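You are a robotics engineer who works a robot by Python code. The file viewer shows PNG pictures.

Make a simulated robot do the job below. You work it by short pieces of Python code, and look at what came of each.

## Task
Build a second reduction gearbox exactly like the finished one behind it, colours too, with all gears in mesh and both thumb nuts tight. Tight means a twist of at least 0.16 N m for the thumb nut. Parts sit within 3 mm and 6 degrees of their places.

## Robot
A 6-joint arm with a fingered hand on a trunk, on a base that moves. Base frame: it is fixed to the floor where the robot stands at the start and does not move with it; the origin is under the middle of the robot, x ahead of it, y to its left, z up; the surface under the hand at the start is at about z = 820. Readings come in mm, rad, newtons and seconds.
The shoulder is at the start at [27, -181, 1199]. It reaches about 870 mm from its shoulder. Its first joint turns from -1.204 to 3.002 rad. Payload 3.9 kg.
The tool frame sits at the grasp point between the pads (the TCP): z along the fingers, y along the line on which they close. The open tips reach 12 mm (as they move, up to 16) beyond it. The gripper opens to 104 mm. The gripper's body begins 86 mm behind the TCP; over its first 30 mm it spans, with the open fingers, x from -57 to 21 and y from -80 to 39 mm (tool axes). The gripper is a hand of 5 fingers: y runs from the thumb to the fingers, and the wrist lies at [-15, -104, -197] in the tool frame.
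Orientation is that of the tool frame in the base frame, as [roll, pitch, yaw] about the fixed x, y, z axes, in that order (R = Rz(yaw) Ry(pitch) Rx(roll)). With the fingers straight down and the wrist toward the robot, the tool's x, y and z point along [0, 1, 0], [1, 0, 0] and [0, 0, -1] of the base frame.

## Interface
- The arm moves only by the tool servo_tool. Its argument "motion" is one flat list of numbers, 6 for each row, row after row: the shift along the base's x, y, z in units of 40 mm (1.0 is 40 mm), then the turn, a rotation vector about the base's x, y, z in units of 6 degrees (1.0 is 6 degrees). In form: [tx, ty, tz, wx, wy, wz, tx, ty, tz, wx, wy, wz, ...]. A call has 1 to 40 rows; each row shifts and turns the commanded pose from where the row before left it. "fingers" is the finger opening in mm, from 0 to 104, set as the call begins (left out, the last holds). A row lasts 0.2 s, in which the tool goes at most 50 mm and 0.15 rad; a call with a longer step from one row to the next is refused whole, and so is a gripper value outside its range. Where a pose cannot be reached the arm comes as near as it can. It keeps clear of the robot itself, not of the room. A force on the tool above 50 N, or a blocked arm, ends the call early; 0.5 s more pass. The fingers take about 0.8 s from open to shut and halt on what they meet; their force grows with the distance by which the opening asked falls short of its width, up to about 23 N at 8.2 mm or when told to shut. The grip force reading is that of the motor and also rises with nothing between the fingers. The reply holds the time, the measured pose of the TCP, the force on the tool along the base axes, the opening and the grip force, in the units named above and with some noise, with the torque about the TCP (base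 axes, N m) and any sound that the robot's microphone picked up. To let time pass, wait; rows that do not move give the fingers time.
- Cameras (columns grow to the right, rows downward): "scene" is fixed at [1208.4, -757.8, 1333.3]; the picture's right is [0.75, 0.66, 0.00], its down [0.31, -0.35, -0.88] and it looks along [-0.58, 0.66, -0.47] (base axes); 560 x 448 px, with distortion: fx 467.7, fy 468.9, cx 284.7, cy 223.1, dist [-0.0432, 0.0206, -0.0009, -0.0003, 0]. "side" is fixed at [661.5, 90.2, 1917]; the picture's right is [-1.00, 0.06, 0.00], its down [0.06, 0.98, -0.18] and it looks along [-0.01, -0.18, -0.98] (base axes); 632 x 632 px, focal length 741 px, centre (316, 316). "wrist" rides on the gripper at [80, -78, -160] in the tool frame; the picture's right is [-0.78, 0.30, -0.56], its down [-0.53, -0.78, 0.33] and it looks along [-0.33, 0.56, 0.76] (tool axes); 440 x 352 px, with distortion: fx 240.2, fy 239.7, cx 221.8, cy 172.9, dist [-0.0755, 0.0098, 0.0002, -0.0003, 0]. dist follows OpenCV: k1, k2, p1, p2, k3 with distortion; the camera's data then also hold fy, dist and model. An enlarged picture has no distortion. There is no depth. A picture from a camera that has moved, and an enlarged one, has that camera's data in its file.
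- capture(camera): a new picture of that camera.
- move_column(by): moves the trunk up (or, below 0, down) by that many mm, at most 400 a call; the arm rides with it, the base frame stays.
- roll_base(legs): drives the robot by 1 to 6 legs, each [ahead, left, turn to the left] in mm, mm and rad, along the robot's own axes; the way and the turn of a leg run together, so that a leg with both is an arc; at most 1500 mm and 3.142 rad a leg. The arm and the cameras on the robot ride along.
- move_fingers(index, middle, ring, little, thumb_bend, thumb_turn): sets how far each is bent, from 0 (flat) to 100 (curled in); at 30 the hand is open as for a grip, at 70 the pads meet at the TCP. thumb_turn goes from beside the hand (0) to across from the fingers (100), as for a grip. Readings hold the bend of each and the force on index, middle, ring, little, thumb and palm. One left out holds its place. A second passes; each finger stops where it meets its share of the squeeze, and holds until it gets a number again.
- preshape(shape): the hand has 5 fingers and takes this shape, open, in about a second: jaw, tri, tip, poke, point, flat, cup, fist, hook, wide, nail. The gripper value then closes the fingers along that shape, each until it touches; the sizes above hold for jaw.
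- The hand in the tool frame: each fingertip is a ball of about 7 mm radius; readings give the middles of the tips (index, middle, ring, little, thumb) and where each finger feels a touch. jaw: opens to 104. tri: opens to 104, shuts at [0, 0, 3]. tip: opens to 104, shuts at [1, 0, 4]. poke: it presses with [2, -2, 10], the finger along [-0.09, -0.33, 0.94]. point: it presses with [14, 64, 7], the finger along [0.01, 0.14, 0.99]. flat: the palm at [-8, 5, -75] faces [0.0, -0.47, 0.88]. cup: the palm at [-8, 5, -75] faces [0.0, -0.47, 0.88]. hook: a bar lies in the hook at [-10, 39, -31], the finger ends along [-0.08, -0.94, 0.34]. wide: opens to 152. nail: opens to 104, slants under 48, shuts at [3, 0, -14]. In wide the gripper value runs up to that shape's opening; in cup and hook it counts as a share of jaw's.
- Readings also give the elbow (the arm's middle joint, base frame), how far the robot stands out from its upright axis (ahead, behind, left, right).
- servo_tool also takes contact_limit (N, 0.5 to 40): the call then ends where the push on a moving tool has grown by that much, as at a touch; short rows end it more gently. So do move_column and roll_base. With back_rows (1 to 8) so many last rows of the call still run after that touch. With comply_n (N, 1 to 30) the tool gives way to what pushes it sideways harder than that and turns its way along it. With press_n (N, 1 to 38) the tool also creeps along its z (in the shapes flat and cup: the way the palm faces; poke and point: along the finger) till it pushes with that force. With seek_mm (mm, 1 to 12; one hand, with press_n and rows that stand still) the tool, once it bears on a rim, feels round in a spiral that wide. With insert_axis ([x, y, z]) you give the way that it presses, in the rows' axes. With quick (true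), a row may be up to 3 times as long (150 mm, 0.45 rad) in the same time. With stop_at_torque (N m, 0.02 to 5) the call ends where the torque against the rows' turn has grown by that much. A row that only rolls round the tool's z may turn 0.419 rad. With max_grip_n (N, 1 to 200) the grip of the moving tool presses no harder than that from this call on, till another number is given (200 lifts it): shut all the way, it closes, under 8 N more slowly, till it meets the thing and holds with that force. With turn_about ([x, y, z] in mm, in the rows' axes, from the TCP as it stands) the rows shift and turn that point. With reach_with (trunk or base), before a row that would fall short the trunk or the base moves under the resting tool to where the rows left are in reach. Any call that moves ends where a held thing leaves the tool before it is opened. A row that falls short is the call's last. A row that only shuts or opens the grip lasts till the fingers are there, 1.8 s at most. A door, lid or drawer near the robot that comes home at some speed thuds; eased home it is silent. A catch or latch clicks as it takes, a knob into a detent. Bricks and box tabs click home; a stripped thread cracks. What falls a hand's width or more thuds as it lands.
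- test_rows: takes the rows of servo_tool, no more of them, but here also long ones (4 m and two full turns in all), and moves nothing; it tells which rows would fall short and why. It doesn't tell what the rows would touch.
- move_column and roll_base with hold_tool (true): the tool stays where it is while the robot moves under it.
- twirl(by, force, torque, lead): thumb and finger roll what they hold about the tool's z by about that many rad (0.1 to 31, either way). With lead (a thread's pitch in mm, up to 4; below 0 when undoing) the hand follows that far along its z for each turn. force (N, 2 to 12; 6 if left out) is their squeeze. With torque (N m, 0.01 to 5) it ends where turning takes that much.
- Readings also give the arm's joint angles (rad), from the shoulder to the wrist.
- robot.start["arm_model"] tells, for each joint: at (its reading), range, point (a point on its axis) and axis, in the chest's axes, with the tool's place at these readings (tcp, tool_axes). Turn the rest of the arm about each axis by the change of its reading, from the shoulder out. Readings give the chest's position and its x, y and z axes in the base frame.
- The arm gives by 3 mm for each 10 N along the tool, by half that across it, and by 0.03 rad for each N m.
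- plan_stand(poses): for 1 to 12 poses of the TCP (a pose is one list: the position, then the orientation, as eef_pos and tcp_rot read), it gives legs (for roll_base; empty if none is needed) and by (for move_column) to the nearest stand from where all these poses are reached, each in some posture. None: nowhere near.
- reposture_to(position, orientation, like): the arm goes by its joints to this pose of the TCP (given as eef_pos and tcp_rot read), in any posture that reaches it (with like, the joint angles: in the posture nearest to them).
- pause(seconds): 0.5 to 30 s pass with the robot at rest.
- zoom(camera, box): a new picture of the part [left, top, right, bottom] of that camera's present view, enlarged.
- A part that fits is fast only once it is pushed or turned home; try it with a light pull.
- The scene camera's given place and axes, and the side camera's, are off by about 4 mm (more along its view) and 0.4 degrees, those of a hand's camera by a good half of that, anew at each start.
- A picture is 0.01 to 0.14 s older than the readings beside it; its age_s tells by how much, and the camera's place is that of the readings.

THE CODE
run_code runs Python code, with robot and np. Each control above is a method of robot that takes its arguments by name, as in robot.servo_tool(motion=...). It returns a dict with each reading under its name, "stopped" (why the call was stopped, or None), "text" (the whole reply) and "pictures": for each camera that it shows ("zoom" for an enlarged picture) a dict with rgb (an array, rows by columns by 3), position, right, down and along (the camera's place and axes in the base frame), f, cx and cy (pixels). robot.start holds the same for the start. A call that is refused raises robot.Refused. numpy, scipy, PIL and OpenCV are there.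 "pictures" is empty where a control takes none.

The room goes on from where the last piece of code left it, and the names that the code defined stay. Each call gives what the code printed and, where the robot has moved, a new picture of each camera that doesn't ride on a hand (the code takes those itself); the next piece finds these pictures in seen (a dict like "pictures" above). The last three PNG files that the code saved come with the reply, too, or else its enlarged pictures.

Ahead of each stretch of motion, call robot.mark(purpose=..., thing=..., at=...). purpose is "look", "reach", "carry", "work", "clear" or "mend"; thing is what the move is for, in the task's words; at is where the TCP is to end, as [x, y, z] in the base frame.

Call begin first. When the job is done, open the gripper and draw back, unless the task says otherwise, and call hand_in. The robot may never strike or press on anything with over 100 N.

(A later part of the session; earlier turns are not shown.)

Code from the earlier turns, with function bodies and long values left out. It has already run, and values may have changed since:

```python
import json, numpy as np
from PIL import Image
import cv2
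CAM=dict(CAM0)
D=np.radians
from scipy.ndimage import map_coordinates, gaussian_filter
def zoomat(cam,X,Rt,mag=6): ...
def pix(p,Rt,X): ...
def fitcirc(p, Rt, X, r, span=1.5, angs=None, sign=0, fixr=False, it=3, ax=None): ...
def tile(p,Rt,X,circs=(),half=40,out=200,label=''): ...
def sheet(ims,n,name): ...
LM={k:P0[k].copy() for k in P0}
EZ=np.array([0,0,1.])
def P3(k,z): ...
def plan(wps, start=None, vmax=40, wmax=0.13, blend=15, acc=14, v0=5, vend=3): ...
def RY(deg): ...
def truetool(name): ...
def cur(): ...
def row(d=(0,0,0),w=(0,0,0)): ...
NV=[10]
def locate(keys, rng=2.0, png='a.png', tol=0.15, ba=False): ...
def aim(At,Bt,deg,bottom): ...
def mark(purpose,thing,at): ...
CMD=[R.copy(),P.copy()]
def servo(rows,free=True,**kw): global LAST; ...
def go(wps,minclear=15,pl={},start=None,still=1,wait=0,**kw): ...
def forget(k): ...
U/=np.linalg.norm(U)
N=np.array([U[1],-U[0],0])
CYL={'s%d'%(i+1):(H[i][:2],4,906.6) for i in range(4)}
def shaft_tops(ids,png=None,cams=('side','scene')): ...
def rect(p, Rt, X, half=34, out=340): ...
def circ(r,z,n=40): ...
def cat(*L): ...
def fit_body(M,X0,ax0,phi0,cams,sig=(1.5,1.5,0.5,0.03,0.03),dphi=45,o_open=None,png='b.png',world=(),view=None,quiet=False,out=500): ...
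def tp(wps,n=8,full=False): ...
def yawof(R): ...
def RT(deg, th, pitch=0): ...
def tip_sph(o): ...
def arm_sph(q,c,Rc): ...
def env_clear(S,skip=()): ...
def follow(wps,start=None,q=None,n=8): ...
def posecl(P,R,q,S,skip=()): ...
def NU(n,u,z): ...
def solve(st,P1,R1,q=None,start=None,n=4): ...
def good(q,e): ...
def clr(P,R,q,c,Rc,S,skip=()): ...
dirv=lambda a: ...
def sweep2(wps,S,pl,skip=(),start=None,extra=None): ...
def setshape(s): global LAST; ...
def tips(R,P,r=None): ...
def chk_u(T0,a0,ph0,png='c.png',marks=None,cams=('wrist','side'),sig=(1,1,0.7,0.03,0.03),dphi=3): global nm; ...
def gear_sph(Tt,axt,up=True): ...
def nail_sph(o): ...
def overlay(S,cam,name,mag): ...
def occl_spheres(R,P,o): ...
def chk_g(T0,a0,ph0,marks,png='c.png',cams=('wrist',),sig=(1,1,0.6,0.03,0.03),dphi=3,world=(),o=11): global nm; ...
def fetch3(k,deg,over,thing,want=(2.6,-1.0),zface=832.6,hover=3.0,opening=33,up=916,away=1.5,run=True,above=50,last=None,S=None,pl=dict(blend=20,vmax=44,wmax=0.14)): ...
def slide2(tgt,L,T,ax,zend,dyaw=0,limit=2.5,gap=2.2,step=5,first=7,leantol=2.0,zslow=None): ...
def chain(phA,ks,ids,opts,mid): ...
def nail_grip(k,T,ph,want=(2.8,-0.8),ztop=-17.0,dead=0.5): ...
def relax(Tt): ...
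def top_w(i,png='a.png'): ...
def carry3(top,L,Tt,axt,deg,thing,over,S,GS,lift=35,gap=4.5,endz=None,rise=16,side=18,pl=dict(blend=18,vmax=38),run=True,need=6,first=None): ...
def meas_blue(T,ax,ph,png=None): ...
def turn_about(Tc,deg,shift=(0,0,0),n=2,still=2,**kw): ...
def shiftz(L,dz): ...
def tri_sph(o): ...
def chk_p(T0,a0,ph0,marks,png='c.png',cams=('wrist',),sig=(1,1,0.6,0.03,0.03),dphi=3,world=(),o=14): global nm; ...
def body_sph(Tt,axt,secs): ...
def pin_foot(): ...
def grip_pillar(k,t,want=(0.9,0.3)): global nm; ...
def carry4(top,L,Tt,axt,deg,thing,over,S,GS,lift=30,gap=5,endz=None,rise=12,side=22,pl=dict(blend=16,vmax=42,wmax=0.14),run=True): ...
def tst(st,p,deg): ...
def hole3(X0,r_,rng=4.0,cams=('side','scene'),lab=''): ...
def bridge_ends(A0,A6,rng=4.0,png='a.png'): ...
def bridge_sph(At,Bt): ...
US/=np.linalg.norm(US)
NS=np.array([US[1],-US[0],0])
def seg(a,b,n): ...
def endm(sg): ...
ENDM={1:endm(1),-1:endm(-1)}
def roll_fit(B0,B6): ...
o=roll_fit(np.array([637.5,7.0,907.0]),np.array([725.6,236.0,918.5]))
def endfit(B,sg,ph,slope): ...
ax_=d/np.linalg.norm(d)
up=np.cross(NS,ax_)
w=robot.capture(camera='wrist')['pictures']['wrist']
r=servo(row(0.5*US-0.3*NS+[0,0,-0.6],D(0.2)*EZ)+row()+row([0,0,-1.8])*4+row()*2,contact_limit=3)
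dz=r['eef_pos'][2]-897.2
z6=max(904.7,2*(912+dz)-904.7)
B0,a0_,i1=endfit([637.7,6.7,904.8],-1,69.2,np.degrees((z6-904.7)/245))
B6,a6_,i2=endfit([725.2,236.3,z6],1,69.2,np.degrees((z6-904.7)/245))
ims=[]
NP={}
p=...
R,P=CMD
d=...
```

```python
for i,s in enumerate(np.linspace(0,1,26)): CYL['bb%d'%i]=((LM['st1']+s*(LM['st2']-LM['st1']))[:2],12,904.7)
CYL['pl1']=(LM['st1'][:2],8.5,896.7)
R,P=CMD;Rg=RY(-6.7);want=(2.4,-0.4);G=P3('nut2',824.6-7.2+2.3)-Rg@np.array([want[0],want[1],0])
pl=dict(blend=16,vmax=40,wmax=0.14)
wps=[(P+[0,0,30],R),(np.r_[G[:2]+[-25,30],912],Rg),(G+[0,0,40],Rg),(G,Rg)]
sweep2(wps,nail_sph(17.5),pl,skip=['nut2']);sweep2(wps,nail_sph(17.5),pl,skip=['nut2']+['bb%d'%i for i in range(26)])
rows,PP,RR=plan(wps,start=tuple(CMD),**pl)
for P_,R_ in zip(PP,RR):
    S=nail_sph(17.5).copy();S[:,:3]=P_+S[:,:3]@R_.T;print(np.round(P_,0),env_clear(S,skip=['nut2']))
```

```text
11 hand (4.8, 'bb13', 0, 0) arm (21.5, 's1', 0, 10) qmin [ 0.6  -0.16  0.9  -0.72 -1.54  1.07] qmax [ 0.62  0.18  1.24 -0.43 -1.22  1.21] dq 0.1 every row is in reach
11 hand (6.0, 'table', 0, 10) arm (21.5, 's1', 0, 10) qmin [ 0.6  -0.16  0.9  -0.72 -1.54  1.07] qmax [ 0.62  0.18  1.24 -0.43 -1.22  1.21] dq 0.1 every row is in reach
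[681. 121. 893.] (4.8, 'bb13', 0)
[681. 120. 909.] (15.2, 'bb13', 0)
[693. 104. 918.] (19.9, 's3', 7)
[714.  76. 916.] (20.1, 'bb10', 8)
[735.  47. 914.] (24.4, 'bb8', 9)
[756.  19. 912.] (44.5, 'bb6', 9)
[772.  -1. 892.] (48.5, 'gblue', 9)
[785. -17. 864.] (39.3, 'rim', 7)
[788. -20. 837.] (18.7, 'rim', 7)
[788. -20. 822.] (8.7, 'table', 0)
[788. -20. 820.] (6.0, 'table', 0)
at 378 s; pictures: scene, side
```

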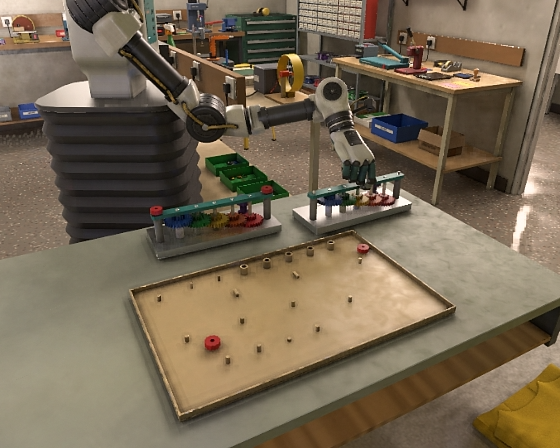

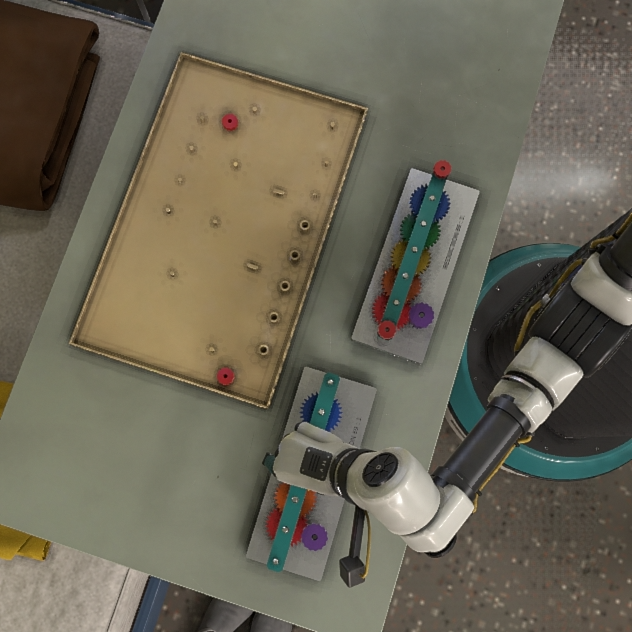

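```python
mark('reach','thumb nut',G)
r=go(wps,pl=pl,wait=2,still=2,fingers=35,minclear=10);print(r['fingertips'])
TM=['nut1','nut2']
NV[0]+=1
nm=locate(['nut2'],rng=3.0);forget(0)
R,P=truetool(nm);print('true',P,'meas',cur()[1],yawof(R),np.degrees(R[:2,2]))
print('nut in tool',R.T@(LM['nut2']-P))
w=robot.capture(camera='wrist')['pictures']['wrist'];Image.fromarray(cv2.resize(w['rgb'],None,fx=2,fy=2,interpolation=cv2.INTER_CUBIC)).save('b.png')
p=zoomat('scene',LM['nut2'],CAM['scene']);Image.fromarray(p['rgb']).save('c.png')
```

```text
t 381.6 stop None pos [787.0, -19.6, 819.2] F [0.3, -0.1, -0.3] T [-0.03, 0.02, -0.03] gap 35.8 grip 0.2 ff [0.0, 0.0, 0.0, 0.1, 0.1, 0.0]
    ['mean force: [-0.03, 0.27, -0.29]', "joints allow a turn about the tool's z of: [0.524, -1.92]"]
    meas-cmd [-0.84  0.17 -0.7 ] [2.97 0.82 4.37]
   rows 15 margin 0.24 clear 30 off [-0.84  0.17 -0.7 ] [2.97 0.82 4.37]
[[2.0, 24.8, -13.5], [-9.3, -3.5, -46.9], [-25.4, -6.7, -54.6], [-35.7, -7.4, -61.7], [1.6, -26.2, -15.9]]
   view w127 ['nut2'] d [ 0.96  0.5  -0.07 -0.33  0.5  -0.07] res mm 0.01
true [786.38 -21.04 819.27] meas [787.02 -19.87 819.  ] -6.448518041423597 [-0.13  0.2 ]
nut in tool [  4.     0.4  -17.39]
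at 382 s; pictures: scene, side, a.png, b.png, c.png
```

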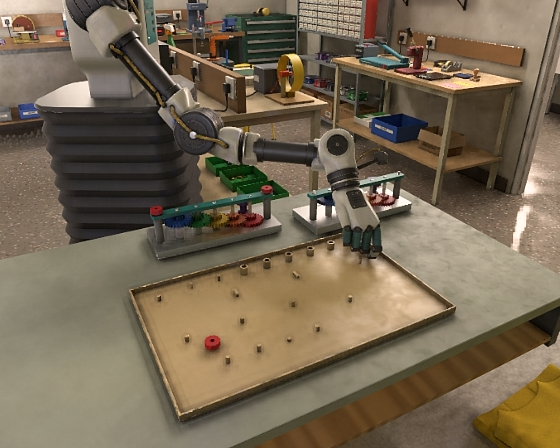

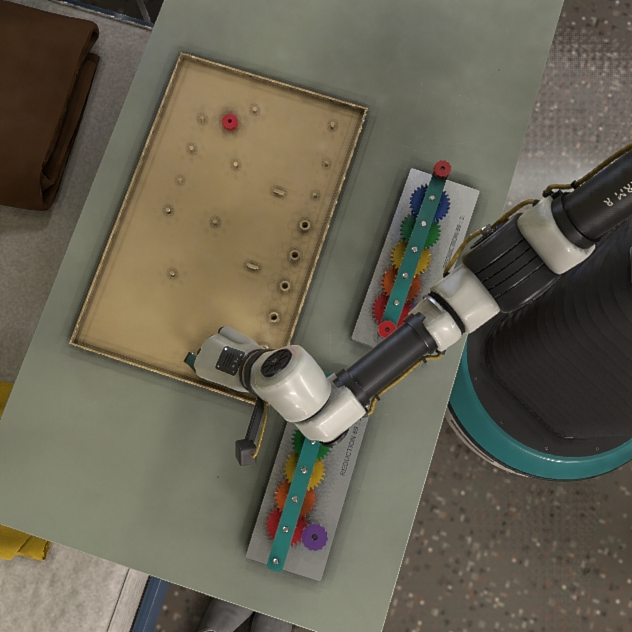

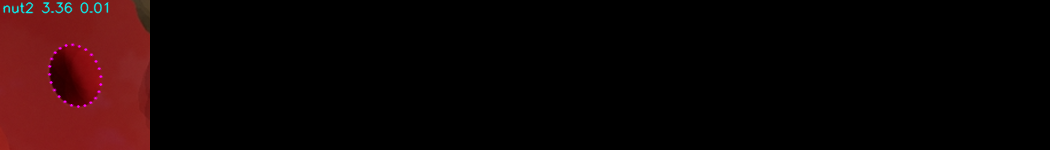

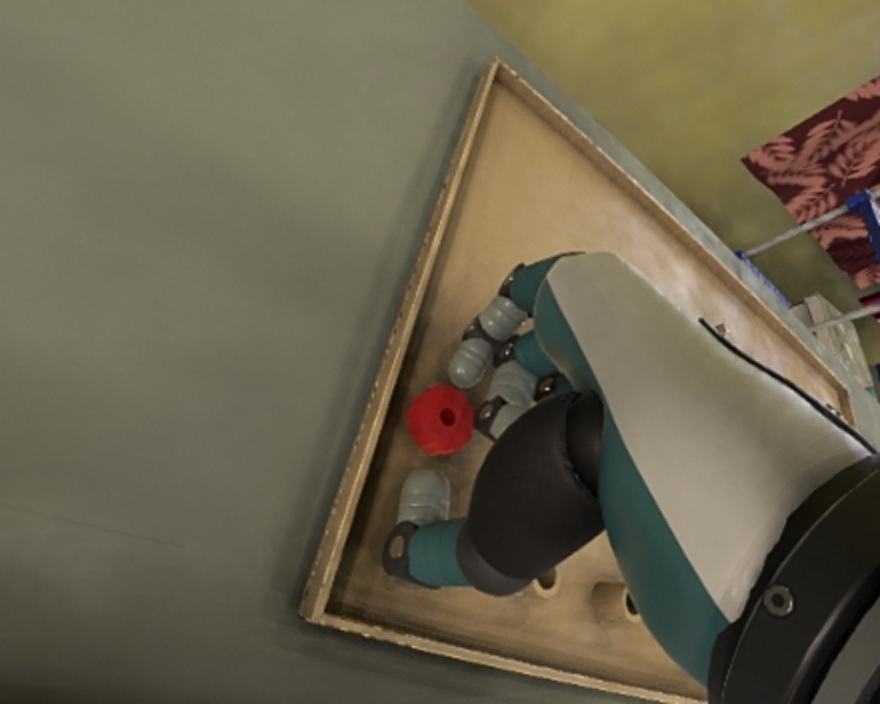

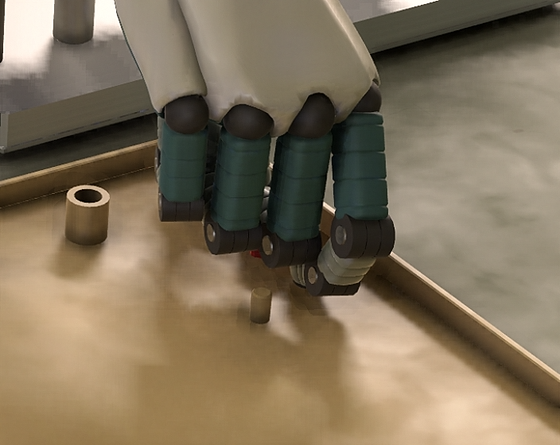

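```python
R,P=CMD
r=servo(row(1.0*R[:,0]+0.4*R[:,1])+row()*4,fingers=0,max_grip_n=5);print(r['fingertips'],r.get('touch'))
if r['finger_gap']>17:
    mark('carry','thumb nut',P3('st2',903))
    r=servo(row([0,0,6])+row([0,0,8])+row([0,0,6])+row()*2);print(r['fingertips'],r.get('touch'))
w=robot.capture(camera='wrist')['pictures']['wrist'];Image.fromarray(cv2.resize(w['rgb'],None,fx=2,fy=2,interpolation=cv2.INTER_CUBIC)).save('b.png')
p=zoomat('scene',LM['nut2']+[0,0,15],CAM['scene']);Image.fromarray(p['rgb']).save('c.png')
```

```text
t 383.1 stop None pos [788.8, -19.2, 819.6] F [0.5, -1.2, 0.5] T [-0.06, -0.01, 0.02] gap 19.1 grip 4.4 ff [5.4, 0.0, 0.1, 0.1, 5.4, 0.1]
    ['mean force: [0.33, -0.12, 0.03]', 'touch: [[3.1, 10.2, -14.2], -, -, -, [2.5, -12.8, -14.7]]', "joints allow a turn about the tool's z of: [0.524, -1.92]"]
    meas-cmd [ 0.05 -0.37 -0.49] [2.02 0.51 3.04]
[[2.8, 15.1, -13.1], [-8.9, -3.5, -51.7], [-24.8, -7.8, -59.5], [-35.9, -8.5, -65.2], [3.3, -18.5, -15.2]] [[3.1, 10.2, -14.2], None, None, None, [2.5, -12.8, -14.7]]
t 384.2 stop None pos [788.6, -18.2, 838.2] F [-0.3, 0.1, -0.4] T [0.03, 0.0, 0.04] gap 19.1 grip 4.6 ff [6.2, 0.0, 0.0, 0.0, 6.1, 0.0]
    ['mean force: [-0.09, 0.01, -0.28]', 'touch: [[3.3, 12.2, -13.7], -, -, -, [2.3, -13.4, -15.7]]', "joints allow a turn about the tool's z of: [0.524, -1.92]"]
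    meas-cmd [-0.51  0.96 -1.3 ] [1.7  0.53 2.51]
[[2.5, 15.9, -13.4], [-8.1, -3.3, -57.4], [-24.9, -3.8, -63.9], [-35.2, -5.7, -69.0], [2.9, -17.9, -14.6]] [[3.3, 12.2, -13.7], None, None, None, [2.3, -13.4, -15.7]]
at 384 s; pictures: scene, side, b.png, c.png
```

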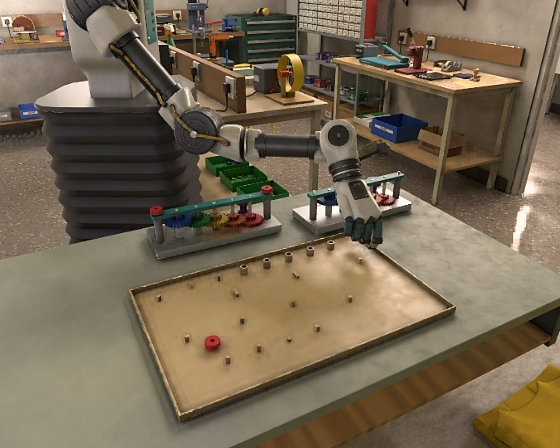

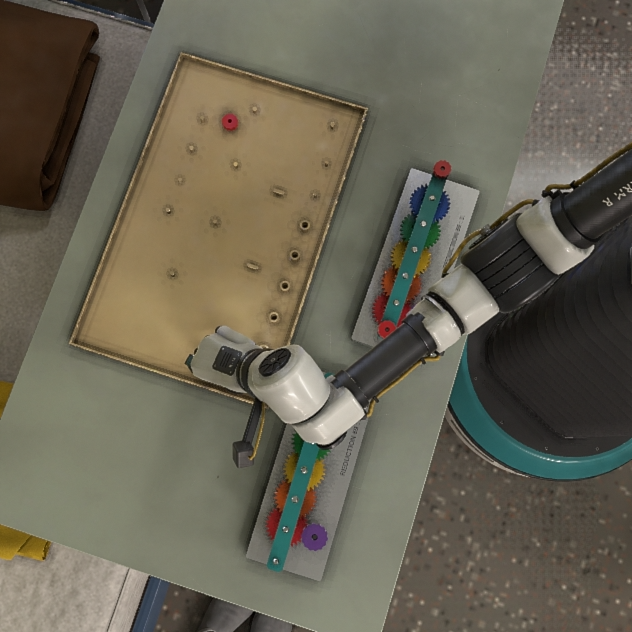

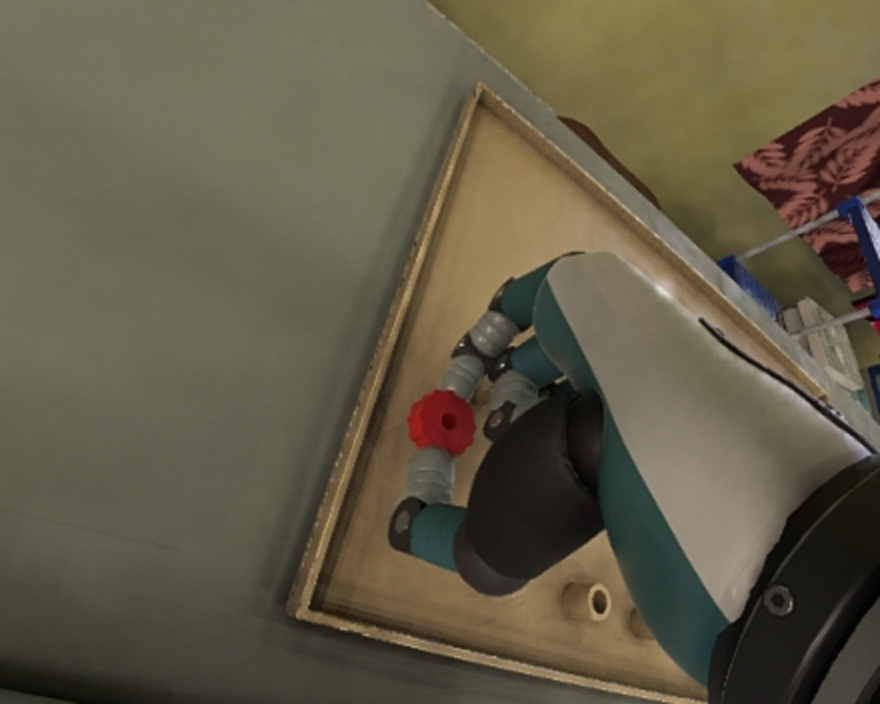

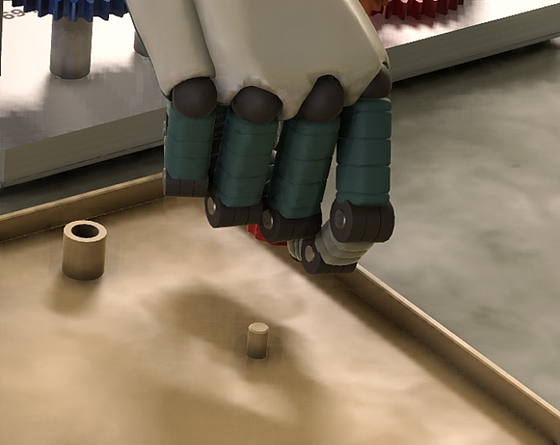

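```python
k='nut1';X=LM[k];p=zoomat('side',X,CAM['side'])
a=np.radians(np.arange(0,360,1.0));rr=np.linspace(11,13.2,111);pts=X+np.c_[np.cos(a),np.sin(a),0*a][:,None]*rr[None,:,None]
uv=pix(p,CAM['side'],pts.reshape(-1,3));img=gaussian_filter(p['rgb'].astype(float),(0.7,0.7,0))
prof=np.stack([map_coordinates(img[...,c],[uv[:,1],uv[:,0]],order=1) for c in range(3)],-1).reshape(360,111,3)
re=rr[np.linalg.norm(np.gradient(prof,axis=1),axis=2).argmax(1)]
pr=np.median(re[210:360].reshape(5,30),0);print(np.round(pr,2))
F=np.fft.rfft(pr);ph0=-np.angle(F[1])/12;c0,c1,c2=F[0].real/30,2*abs(F[1])/30,2*(F[2]*np.exp(2j*12*ph0)).real/30;print(np.degrees(ph0),c0,c1,c2);NP['nut1']=np.degrees(ph0)%30
def flute(z,n=96):
    t=np.arange(n)*2*np.pi/n;f=lambda t:(c0+c1*np.cos(12*t)+c2*np.cos(24*t))[:,None]*np.c_[np.cos(t),np.sin(t)]
    d=f(t+1e-3)-f(t-1e-3);d/=np.linalg.norm(d,axis=1)[:,None];return np.c_[f(t),z+0*t],np.c_[d,0*t]
NUTM=dict(pts=cat(flute(0),flute(-12),circ(3.3,0,24)),occ=[(11.4,-11.9,-0.1)],mid=-6,size=19)
nm=locate([]);R,P=truetool(nm)
T,ax,ph=fit_body(NUTM,P+R@np.array([3.0,-0.6,-17.4]),EZ,NP['nut2'],['wrist'],sig=(1,1,1,0.05,0.05),dphi=15,o_open=10,png='a.png',out=700)
Tt,axt=R.T@(T-P),R.T@ax;print(Tt,np.degrees(axt[:2]))
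```

```text
[12.24 12.44 12.46 12.46 12.46 12.46 12.48 12.42 12.38 12.32 12.18 12.18 12.12 12.   11.76 11.82 11.76 11.62 11.66 11.66 11.64 11.64 11.6  11.7  11.72 11.8
 11.82 12.04 12.1  12.28]
4.754556082955355 12.040666666666668 0.4459923997411403 0.010807820796029483
   view w128 no marks
    top [787.81 -15.09 856.21] lean [ 2.65 -0.77] phase 18.98 sd [0.07 0.17 0.25] [0.24 0.34 0.35] scores [(np.float64(6.08), 18.2), (np.float64(6.07), 19.2), (np.float64(6.06), 20.5), (np.float64(6.03), 18.8), (np.float64(6.01), 20.7)]
[  3.42  -1.23 -18.18] [0.65 2.5 ]
at 384 s; pictures: a.png
```

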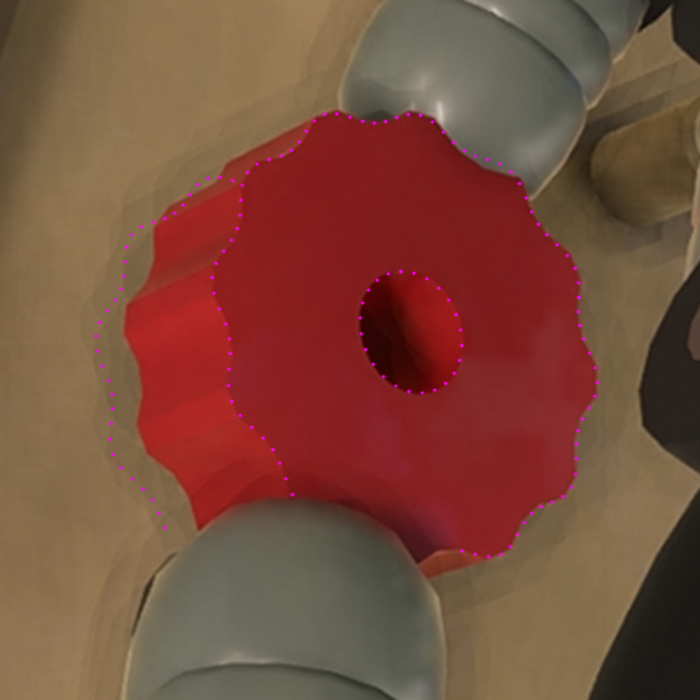

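```python
best=None
for h in (8.5,9,9.5,10,10.5):
    M=dict(pts=cat(flute(0),flute(-h),circ(3.3,0,24)),occ=[(11.4,-h+.1,-0.1)],mid=-5,size=19)
    print(h,end=' ');fit_body(M,LM['nut1'],EZ,NP['nut1'],['side','scene'],sig=(.1,.1,.1,0.002,0.002),dphi=1,png='t%d.png'%(h*10) if False else None,out=350)
    if h in (9,10): best=(best or [])+fit_body.ims
sheet(best,4,'a.png')
ims=[]
for k in ('mn1','mn2'):
    q=zoomat('scene',LM[k],CAM['scene']);ims.append(tile(q,CAM['scene'],LM[k]-[0,0,8],half=55,out=500))
sheet(ims,2,'b.png')
```

```text
8.5     top [ 764.35 -413.39  836.54] lean [0.07 0.04] phase 4.62 sd [0.01 0.01 0.02] [0.09 0.1  0.17] scores [(np.float64(13.43), 5.2), (np.float64(13.43), 5.2), (np.float64(13.4), 5.1)]
9     top [ 764.36 -413.39  836.65] lean [0.05 0.17] phase 4.80 sd [0.01 0.01 0.02] [0.12 0.09 0.17] scores [(np.float64(13.54), 5.2), (np.float64(13.53), 5.3), (np.float64(13.51), 5.2)]
9.5     top [ 764.36 -413.39  836.75] lean [0.06 0.37] phase 4.79 sd [0.02 0.01 0.02] [0.13 0.09 0.18] scores [(np.float64(13.08), 5.0), (np.float64(13.08), 5.1), (np.float64(13.06), 4.9)]
10     top [ 764.39 -413.42  836.74] lean [0.11 0.55] phase 4.97 sd [0.02 0.02 0.02] [0.13 0.1  0.18] scores [(np.float64(12.55), 5.0), (np.float64(12.55), 5.0), (np.float64(12.53), 4.9)]
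10.5     top [ 764.41 -413.45  836.7 ] lean [0.18 0.66] phase 4.98 sd [0.02 0.02 0.02] [0.13 0.12 0.18] scores [(np.float64(12.28), 5.2), (np.float64(12.27), 4.8), (np.float64(12.26), 5.2)]
at 384 s; pictures: a.png, b.png
```

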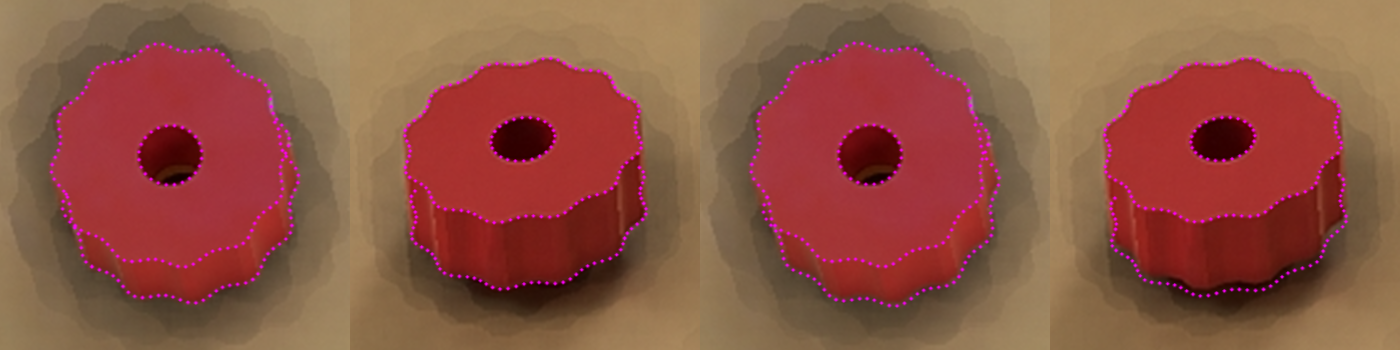

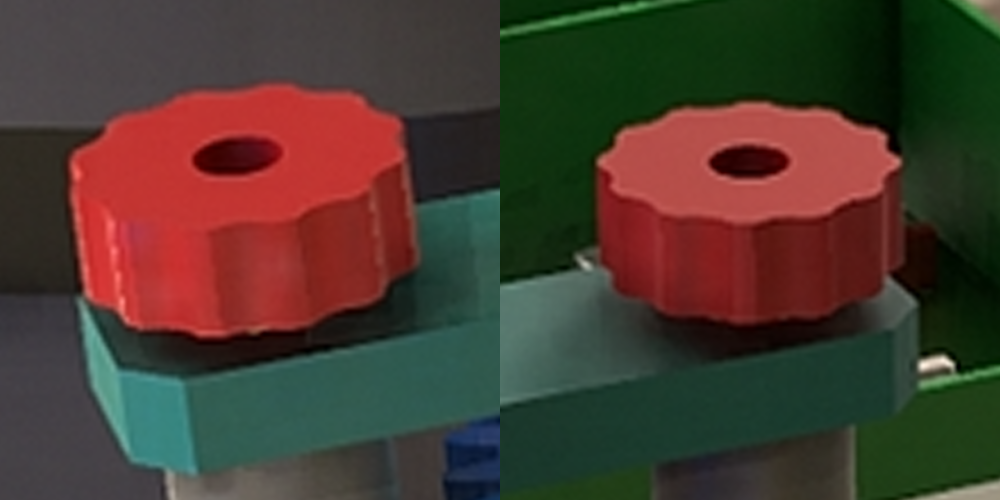

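```python
NUTM=dict(pts=cat(flute(0),flute(-9),circ(3.3,0,24)),occ=[(11.4,-8.9,-0.1)],mid=-5,size=19)
R,P=truetool(nm)
T,ax,ph=fit_body(NUTM,P+R@np.array([3.3,-1.0,-18]),EZ,19,['wrist'],sig=(1,1,1,0.05,0.05),dphi=3,o_open=10,png='a.png',out=600)
Tt,axt=R.T@(T-P),R.T@ax;print(Tt,np.degrees(axt[:2]))
CYL.pop('nut2',None)
GS=body_sph(Tt,axt,[(4.5,12.6,4.5),(9,7,3)])
for deg in (30,40,50):
    Ph,Rh=aim(Tt-12*axt,Tt,deg,LM['st2']+[0,0,5]);R,P=CMD
    wps=[(P+[0,0,45],R),(np.array([790,110,922]),RY(deg*0.5)),(Ph+[0,0,14]+22*N,Rh),(Ph,Rh)]
    pl=dict(blend=18,vmax=42,wmax=0.14);print(deg,Ph);sweep2(wps,nail_sph(10),pl);sweep2(wps,GS,pl)
    print([ (d,tp(wps+[(Ph-[0,0,12],RY(deg)),(Ph-[0,0,12],RY(deg-d))],n=6)[:30]) for d in (15,25,35)])
```

```text
top [787.84 -15.13 856.16] lean [ 1.38 -0.91] phase 19.19 sd [0.06 0.16 0.24] [0.24 0.32 0.32] scores [(np.float64(6.78), 19.2), (np.float64(6.76), 19.7), (np.float64(6.75), 19.0), (np.float64(6.72), 19.9), (np.float64(6.71), 20.7)]
[  3.4   -1.19 -18.13] [-0.05  1.43]
30 [727.27 233.55 911.04]
12 hand (11.1, 'st2', 7, 10) arm (41.4, 'model', 14, 0) qmin [ 0.61 -0.17  0.72 -0.56 -1.39  0.75] qmax [ 0.9   0.18  1.08 -0.42 -1.1   1.16] dq 0.08 every row is in reach
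12 hand (4.9, 'st2', 14, 11) arm (41.4, 'model', 14, 0) qmin [ 0.61 -0.17  0.72 -0.56 -1.39  0.75] qmax [ 0.9   0.18  1.08 -0.42 -1.1   1.16] dq 0.08 every row is in reach
[(15, 'ok'), (25, 'ok'), (35, 'row 35: joint 3 at its end (1 ')]
40 [727.77 233.97 911.04]
12 hand (11.3, 'st2', 7, 10) arm (41.4, 'model', 14, 0) qmin [ 0.61 -0.14  0.81 -0.44 -1.39  0.52] qmax [ 0.87  0.18  1.09 -0.39 -1.07  1.16] dq 0.11 every row is in reach
12 hand (4.9, 'st2', 16, 11) arm (41.4, 'model', 14, 0) qmin [ 0.61 -0.14  0.81 -0.44 -1.39  0.52] qmax [ 0.87  0.18  1.09 -0.39 -1.07  1.16] dq 0.11 every row is in reach
[(15, 'ok'), (25, 'ok'), (35, 'ok')]
50 [728.2  234.48 911.04]
13 hand (11.3, 'st2', 7, 12) arm (41.4, 'model', 14, 0) qmin [ 0.61 -0.12  0.86 -0.44 -1.39  0.3 ] qmax [ 0.86  0.18  1.09 -0.25 -1.06  1.16] dq 0.11 every row is in reach
13 hand (4.9, 'st2', 20, 12) arm (41.4, 'model', 14, 0) qmin [ 0.61 -0.12  0.86 -0.44 -1.39  0.3 ] qmax [ 0.86  0.18  1.09 -0.25 -1.06  1.16] dq 0.11 every row is in reach
[(15, 'ok'), (25, 'ok'), (35, 'ok')]
at 384 s; pictures: scene, side, a.png
```

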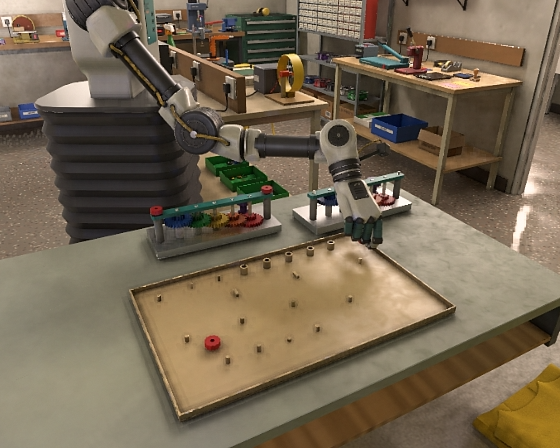

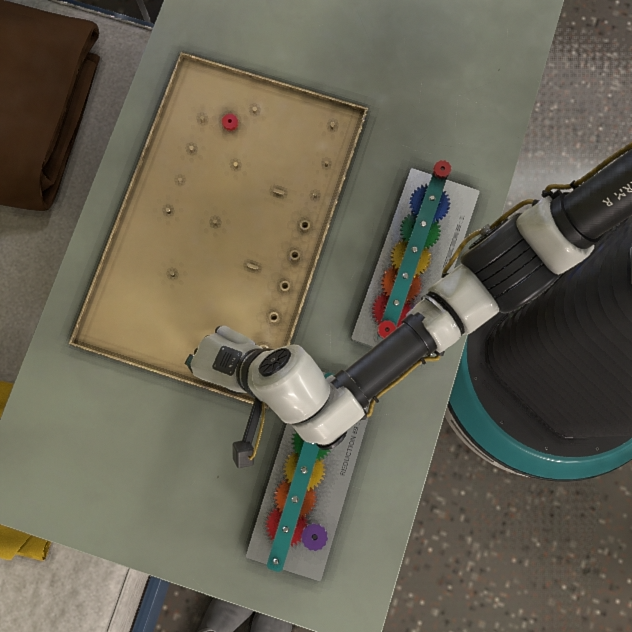

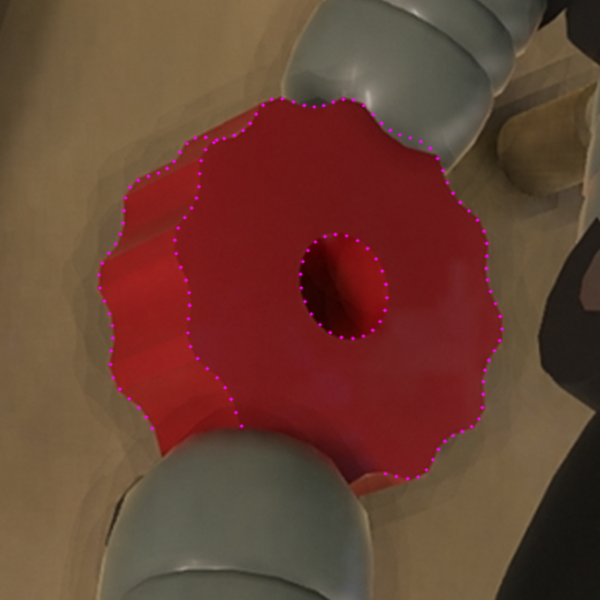

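```python
deg=45;axh=axt*0.5+0.5*np.array([0,0,-1.]);axh/=np.linalg.norm(axh)
Ph,Rh=aim(Tt-12*axt,Tt-12*axt+12*axh,deg,LM['st2']+[0,0,5]);R,P=CMD
wps=[(P+[0,0,45],R),(np.array([785,110,922]),RY(deg*0.55)),(Ph+[0,0,13]+20*N-8*U,Rh),(Ph,Rh)]
r=go(wps,pl=pl,still=2,minclear=10);print(r['fingertips'],r.get('touch'))
shaft_tops([1,2,3],cams=('side',))
nm=locate(['s3','s4','s5','knob','st2'],png='b.png');forget(0);R,P=truetool(nm);print('true',P,cur()[1])
T,ax,ph=fit_body(NUTM,P+R@Tt,R@axt,19.2+deg+6.7,['wrist','scene'],sig=(0.7,0.7,0.7,0.03,0.03),dphi=3,o_open=10,png='a.png',out=600)
print(R.T@(T-P),np.degrees(R.T@ax)[:2],'foot off',T-12*ax-LM['st2'])
```

```text
t 387.1 stop None pos [729.7, 232.5, 911.9] F [-0.3, -0.1, 0.5] T [-0.04, -0.03, 0.01] gap 19.1 grip 5.1 ff [6.0, 0.1, 0.0, 0.0, 5.9, 0.1]
    ['mean force: [0.07, 0.12, -0.23]', 'touch: [[3.1, 12.0, -13.6], -, -, -, [1.9, -12.6, -15.6]]', "joints allow a turn about the tool's z of: [0.698, -1.047]"]
    meas-cmd [ 0.74 -1.09  1.47] [-2.54  0.38 -3.86]
   rows 14 margin 0.27 clear 41 off [ 0.74 -1.09  1.47] [-2.54  0.38 -3.86]
[[2.5, 15.9, -13.4], [-8.1, -3.3, -57.4], [-24.9, -3.8, -63.9], [-35.2, -5.7, -69.0], [2.9, -17.9, -14.6]] [[3.1, 12.0, -13.6], None, None, None, [1.9, -12.6, -15.6]]
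shaft 1 top off [ 0.01 -0.17] z tri 
shaft 2 top off [-0.11  0.01] z tri 
shaft 3 top off [-0.18  0.22] z tri 
   view w129 ['s4', 'knob'] d [ 1.62 -0.54  1.35  0.88  0.35 -0.9 ] res mm 0.05
true [729.87 233.14 913.23] [728.66 233.09 912.49]
    top [726.98 235.74 931.47] lean [0.6  0.18] phase 70.43 sd [0.02 0.02 0.02] [0.17 0.16 0.27] scores [(np.float64(14.86), 69.2), (np.float64(14.86), 70.4), (np.float64(14.85), 69.5), (np.float64(14.84), 69.4), (np.float64(14.83), 70.1)]
[  3.51  -1.35 -18.27] [-0.23  1.32] foot off [ 1.77 -0.94  7.34]
at 387 s; pictures: scene, side, b.png, a.png
```

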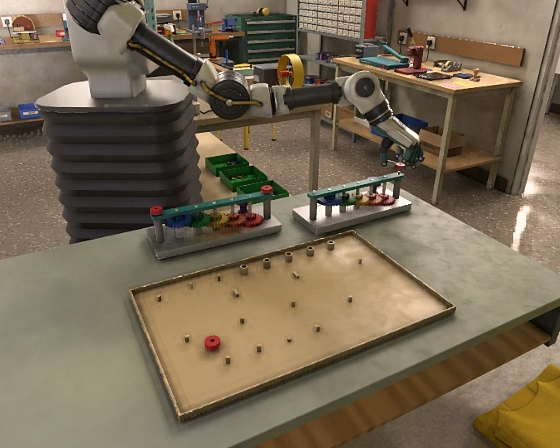

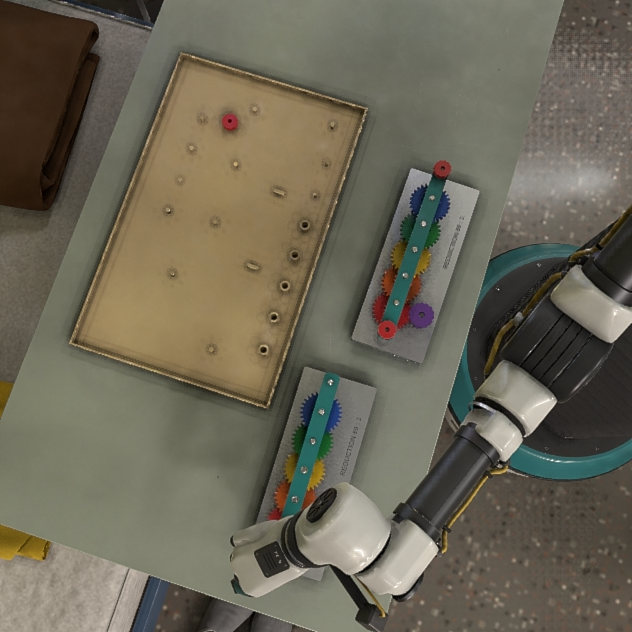

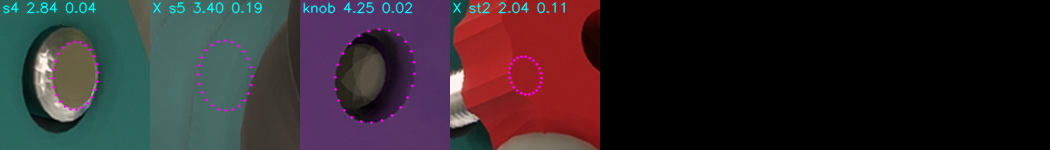

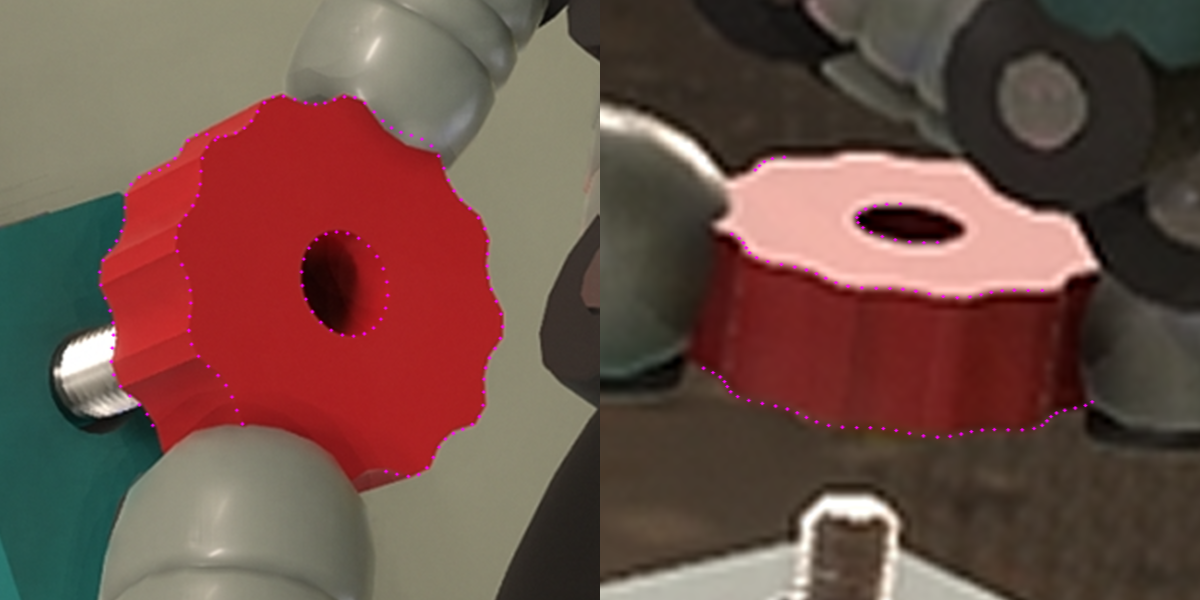

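```python
ims=[]
for X,half in ((T-[0,0,10],48),(LM['mn1']-[0,0,8],60),(LM['mn2']-[0,0,8],55),(LM['nut1']-[0,0,6],70)):
    acc=0
    for j in range(4):
        q=zoomat('scene',X,CAM['scene']);acc=acc+tile(q,CAM['scene'],X,half=half,out=560).astype(float)/4
    ims.append((255*(acc/255)**0.55).astype(np.uint8))
sheet(ims,2,'a.png')
X=LM['nut2']-[0,0,9];q=zoomat('scene',X,CAM['scene']);a=tile(q,CAM['scene'],X,[(np.r_[X[:2],824.6],3)],half=50,out=400);q=zoomat('side',X,CAM['side']);b=tile(q,CAM['side'],X,half=50,out=400);sheet([a,b],2,'b.png')
```

```text
at 387 s; pictures: a.png, b.png
```

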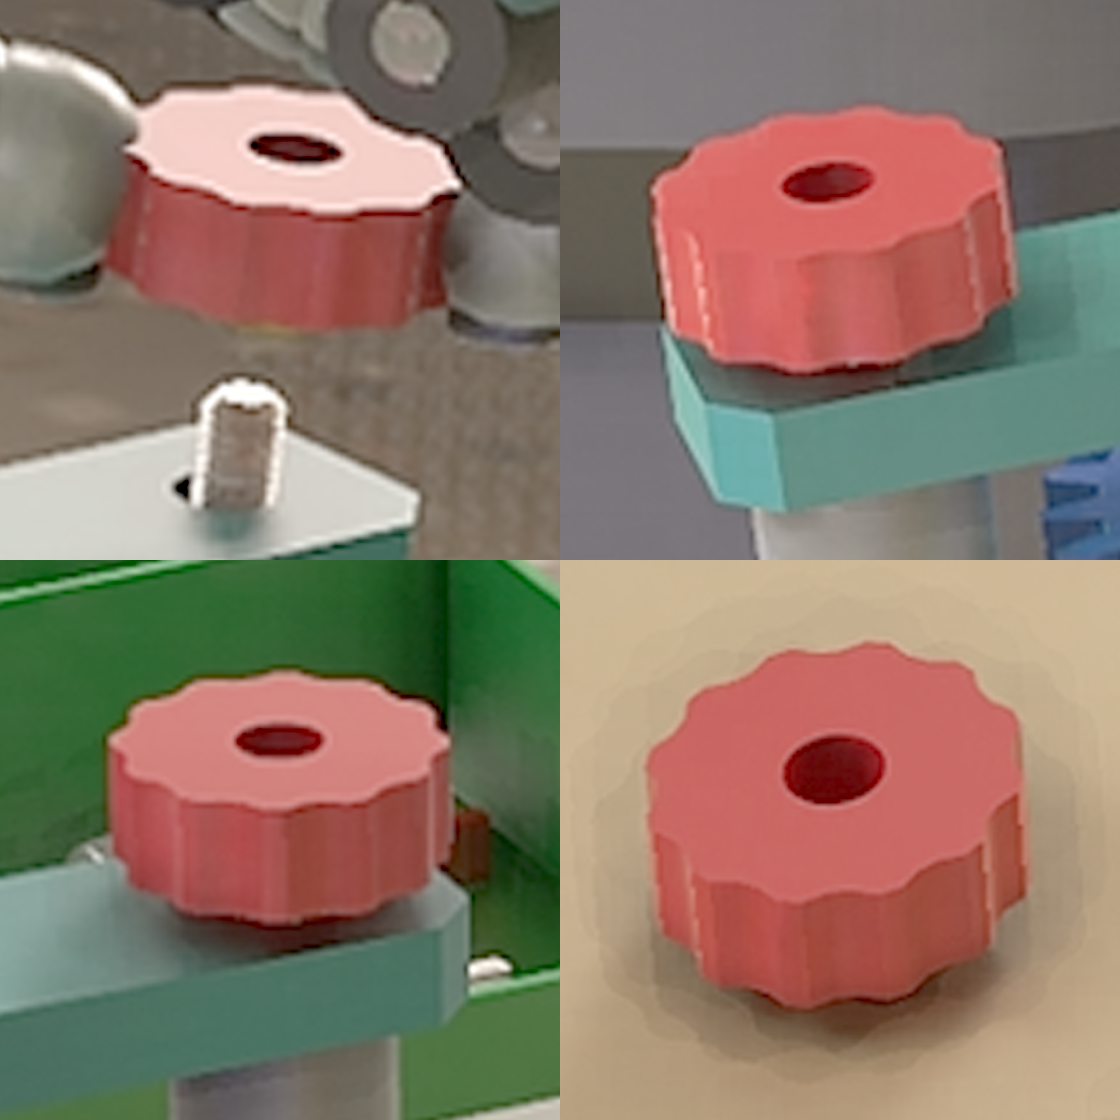

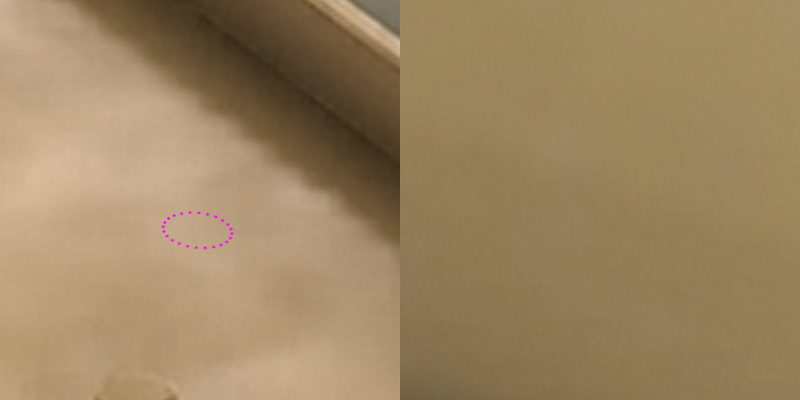

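```python
def nut_see(ph,tgt,cams=('wrist','scene'),marks=('s4','knob'),guess=None,dphi=3,sig=(0.7,0.7,0.7,0.03,0.03),o=10):
    global nm,T,ax,Tt,axt
    nm=locate(list(marks),png=None);forget(0);R,P=truetool(nm)
    T,ax,ph=fit_body(NUTM,P+R@Tt if guess is None else np.array(guess,float),R@axt if guess is None else EZ,ph,list(cams),sig=sig,dphi=dphi,o_open=o,png='a.png',out=600)
    Tt,axt=R.T@(T-P),R.T@ax;print('in tool',Tt,np.degrees(axt[:2]),'foot off',T-12*ax-LM[tgt],'TCP true',P);return ph
R,P=truetool(nm);Tt,axt=R.T@(T-P),R.T@ax
d=np.array([-1.5,0.75,-4.6]);r=servo(row(d/2)*2+row()*2)
ph=nut_see(70.4,'st2')
```

```text
t 388.0 stop None pos [726.6, 233.8, 907.7] F [-0.5, -0.2, -0.3] T [-0.01, -0.03, 0.03] gap 19.1 grip 4.8 ff [6.1, 0.0, 0.1, 0.0, 5.9, 0.1]
    ['mean force: [0.07, -0.22, -0.4]', 'touch: [[2.3, 11.3, -14.2], -, -, -, [1.9, -12.4, -15.1]]', "joints allow a turn about the tool's z of: [0.698, -1.047]"]
    meas-cmd [-0.02 -0.75  0.91] [-1.95  1.13 -2.58]
   view w130 ['s4', 'knob'] d [ 0.99 -0.74  0.53  0.69  0.42 -0.46] res mm 0.02
    top [725.11 236.73 926.57] lean [0.86 0.37] phase 70.56 sd [0.02 0.02 0.02] [0.17 0.16 0.27] scores [(np.float64(14.69), 69.9), (np.float64(14.67), 70.4), (np.float64(14.66), 69.6), (np.float64(14.65), 70.1), (np.float64(14.65), 70.4)]
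in tool [  3.59  -1.34 -18.41] [-0.12  1.54] foot off [-0.15  0.01  2.44] TCP true [728.   234.05 908.18]
at 388 s; pictures: scene, side, a.png
```

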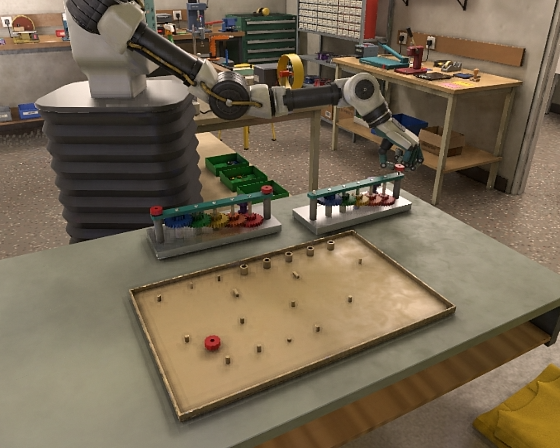

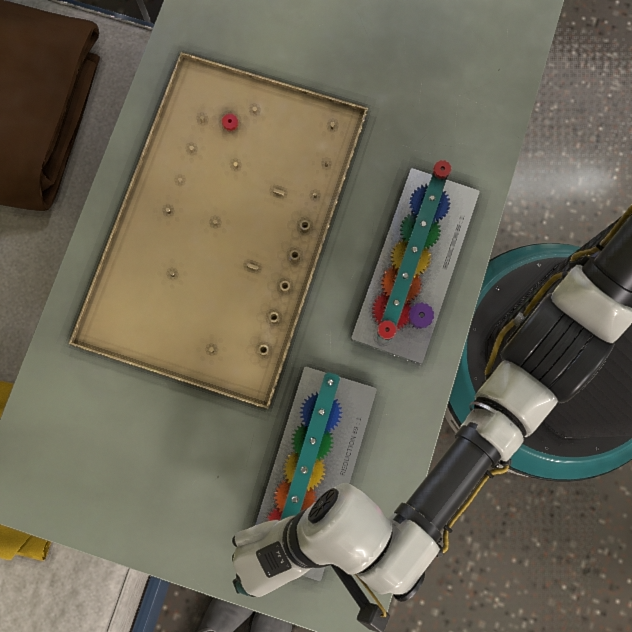

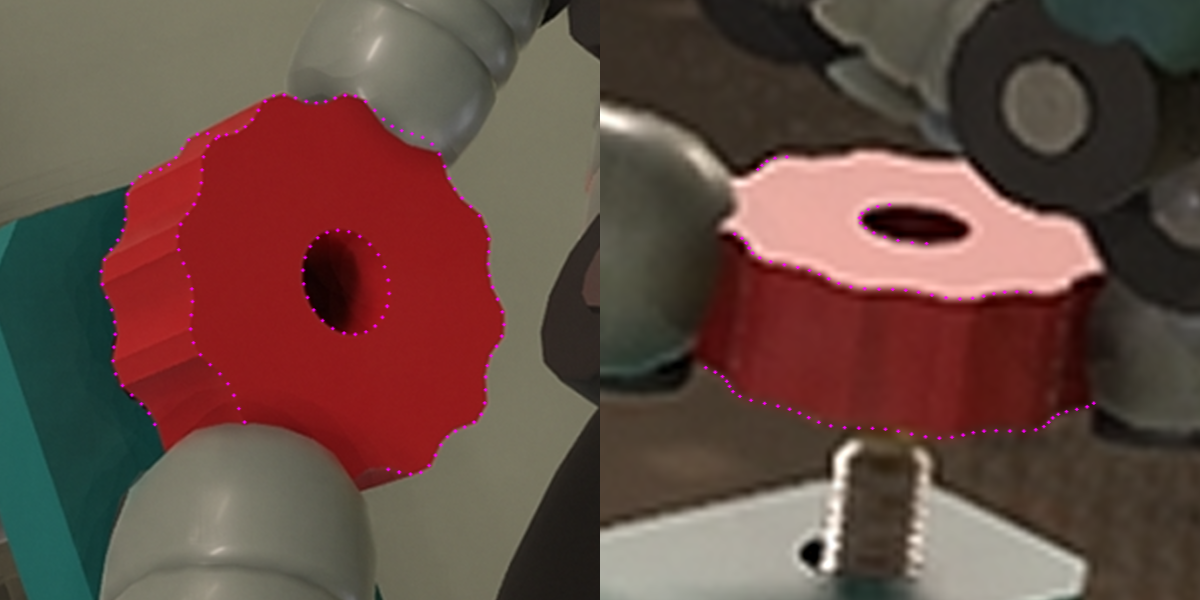

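```python
r=servo(row([0,0,-1.3])*3+row([0,0,-0.9])*5+row(),contact_limit=1.8);print(r.get('touch'),r.get('sound'))
ph=nut_see(ph,'st2')
```

```text
t 389.6 stop stopped in row 6: the force on the tool changed by as much as was asked; the commanded pose now lies on the row's line, as far along as the tool got pos [726.0, 234.9, 902.4] F [3.4, 2.3, -2.0] T [-0.07, 0.03, -0.01] gap 18.4 grip 5.2 ff [7.4, 0.0, 0.1, 0.0, 3.6, 0.1]
    ['touch: [[2.8, 12.8, -12.4], -, -, -, [3.2, -11.7, -14.2]]', "joints allow a turn about the tool's z of: [0.698, -1.047]", "stopped in row 6: the force on the tool changed by as much as was asked; the commanded pose now lies on the row's line, as far along as the tool got"]
[[2.8, 12.8, -12.4], None, None, None, [3.2, -11.7, -14.2]] None
   view w131 ['s4', 'knob'] d [ 1.64 -0.53  0.14  0.45  0.48 -0.67] res mm 0.02
    top [725.12 236.63 919.98] lean [ 0.15 -0.19] phase 71.07 sd [0.02 0.02 0.02] [0.17 0.16 0.26] scores [(np.float64(15.67), 71.4), (np.float64(15.64), 70.9), (np.float64(15.51), 70.8), (np.float64(15.51), 69.9), (np.float64(15.48), 70.9)]
in tool [  3.47  -1.36 -17.61] [-0.43  0.52] foot off [-0.    0.02 -4.16] TCP true [727.93 234.02 902.39]
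at 390 s; pictures: scene, side, a.png
```

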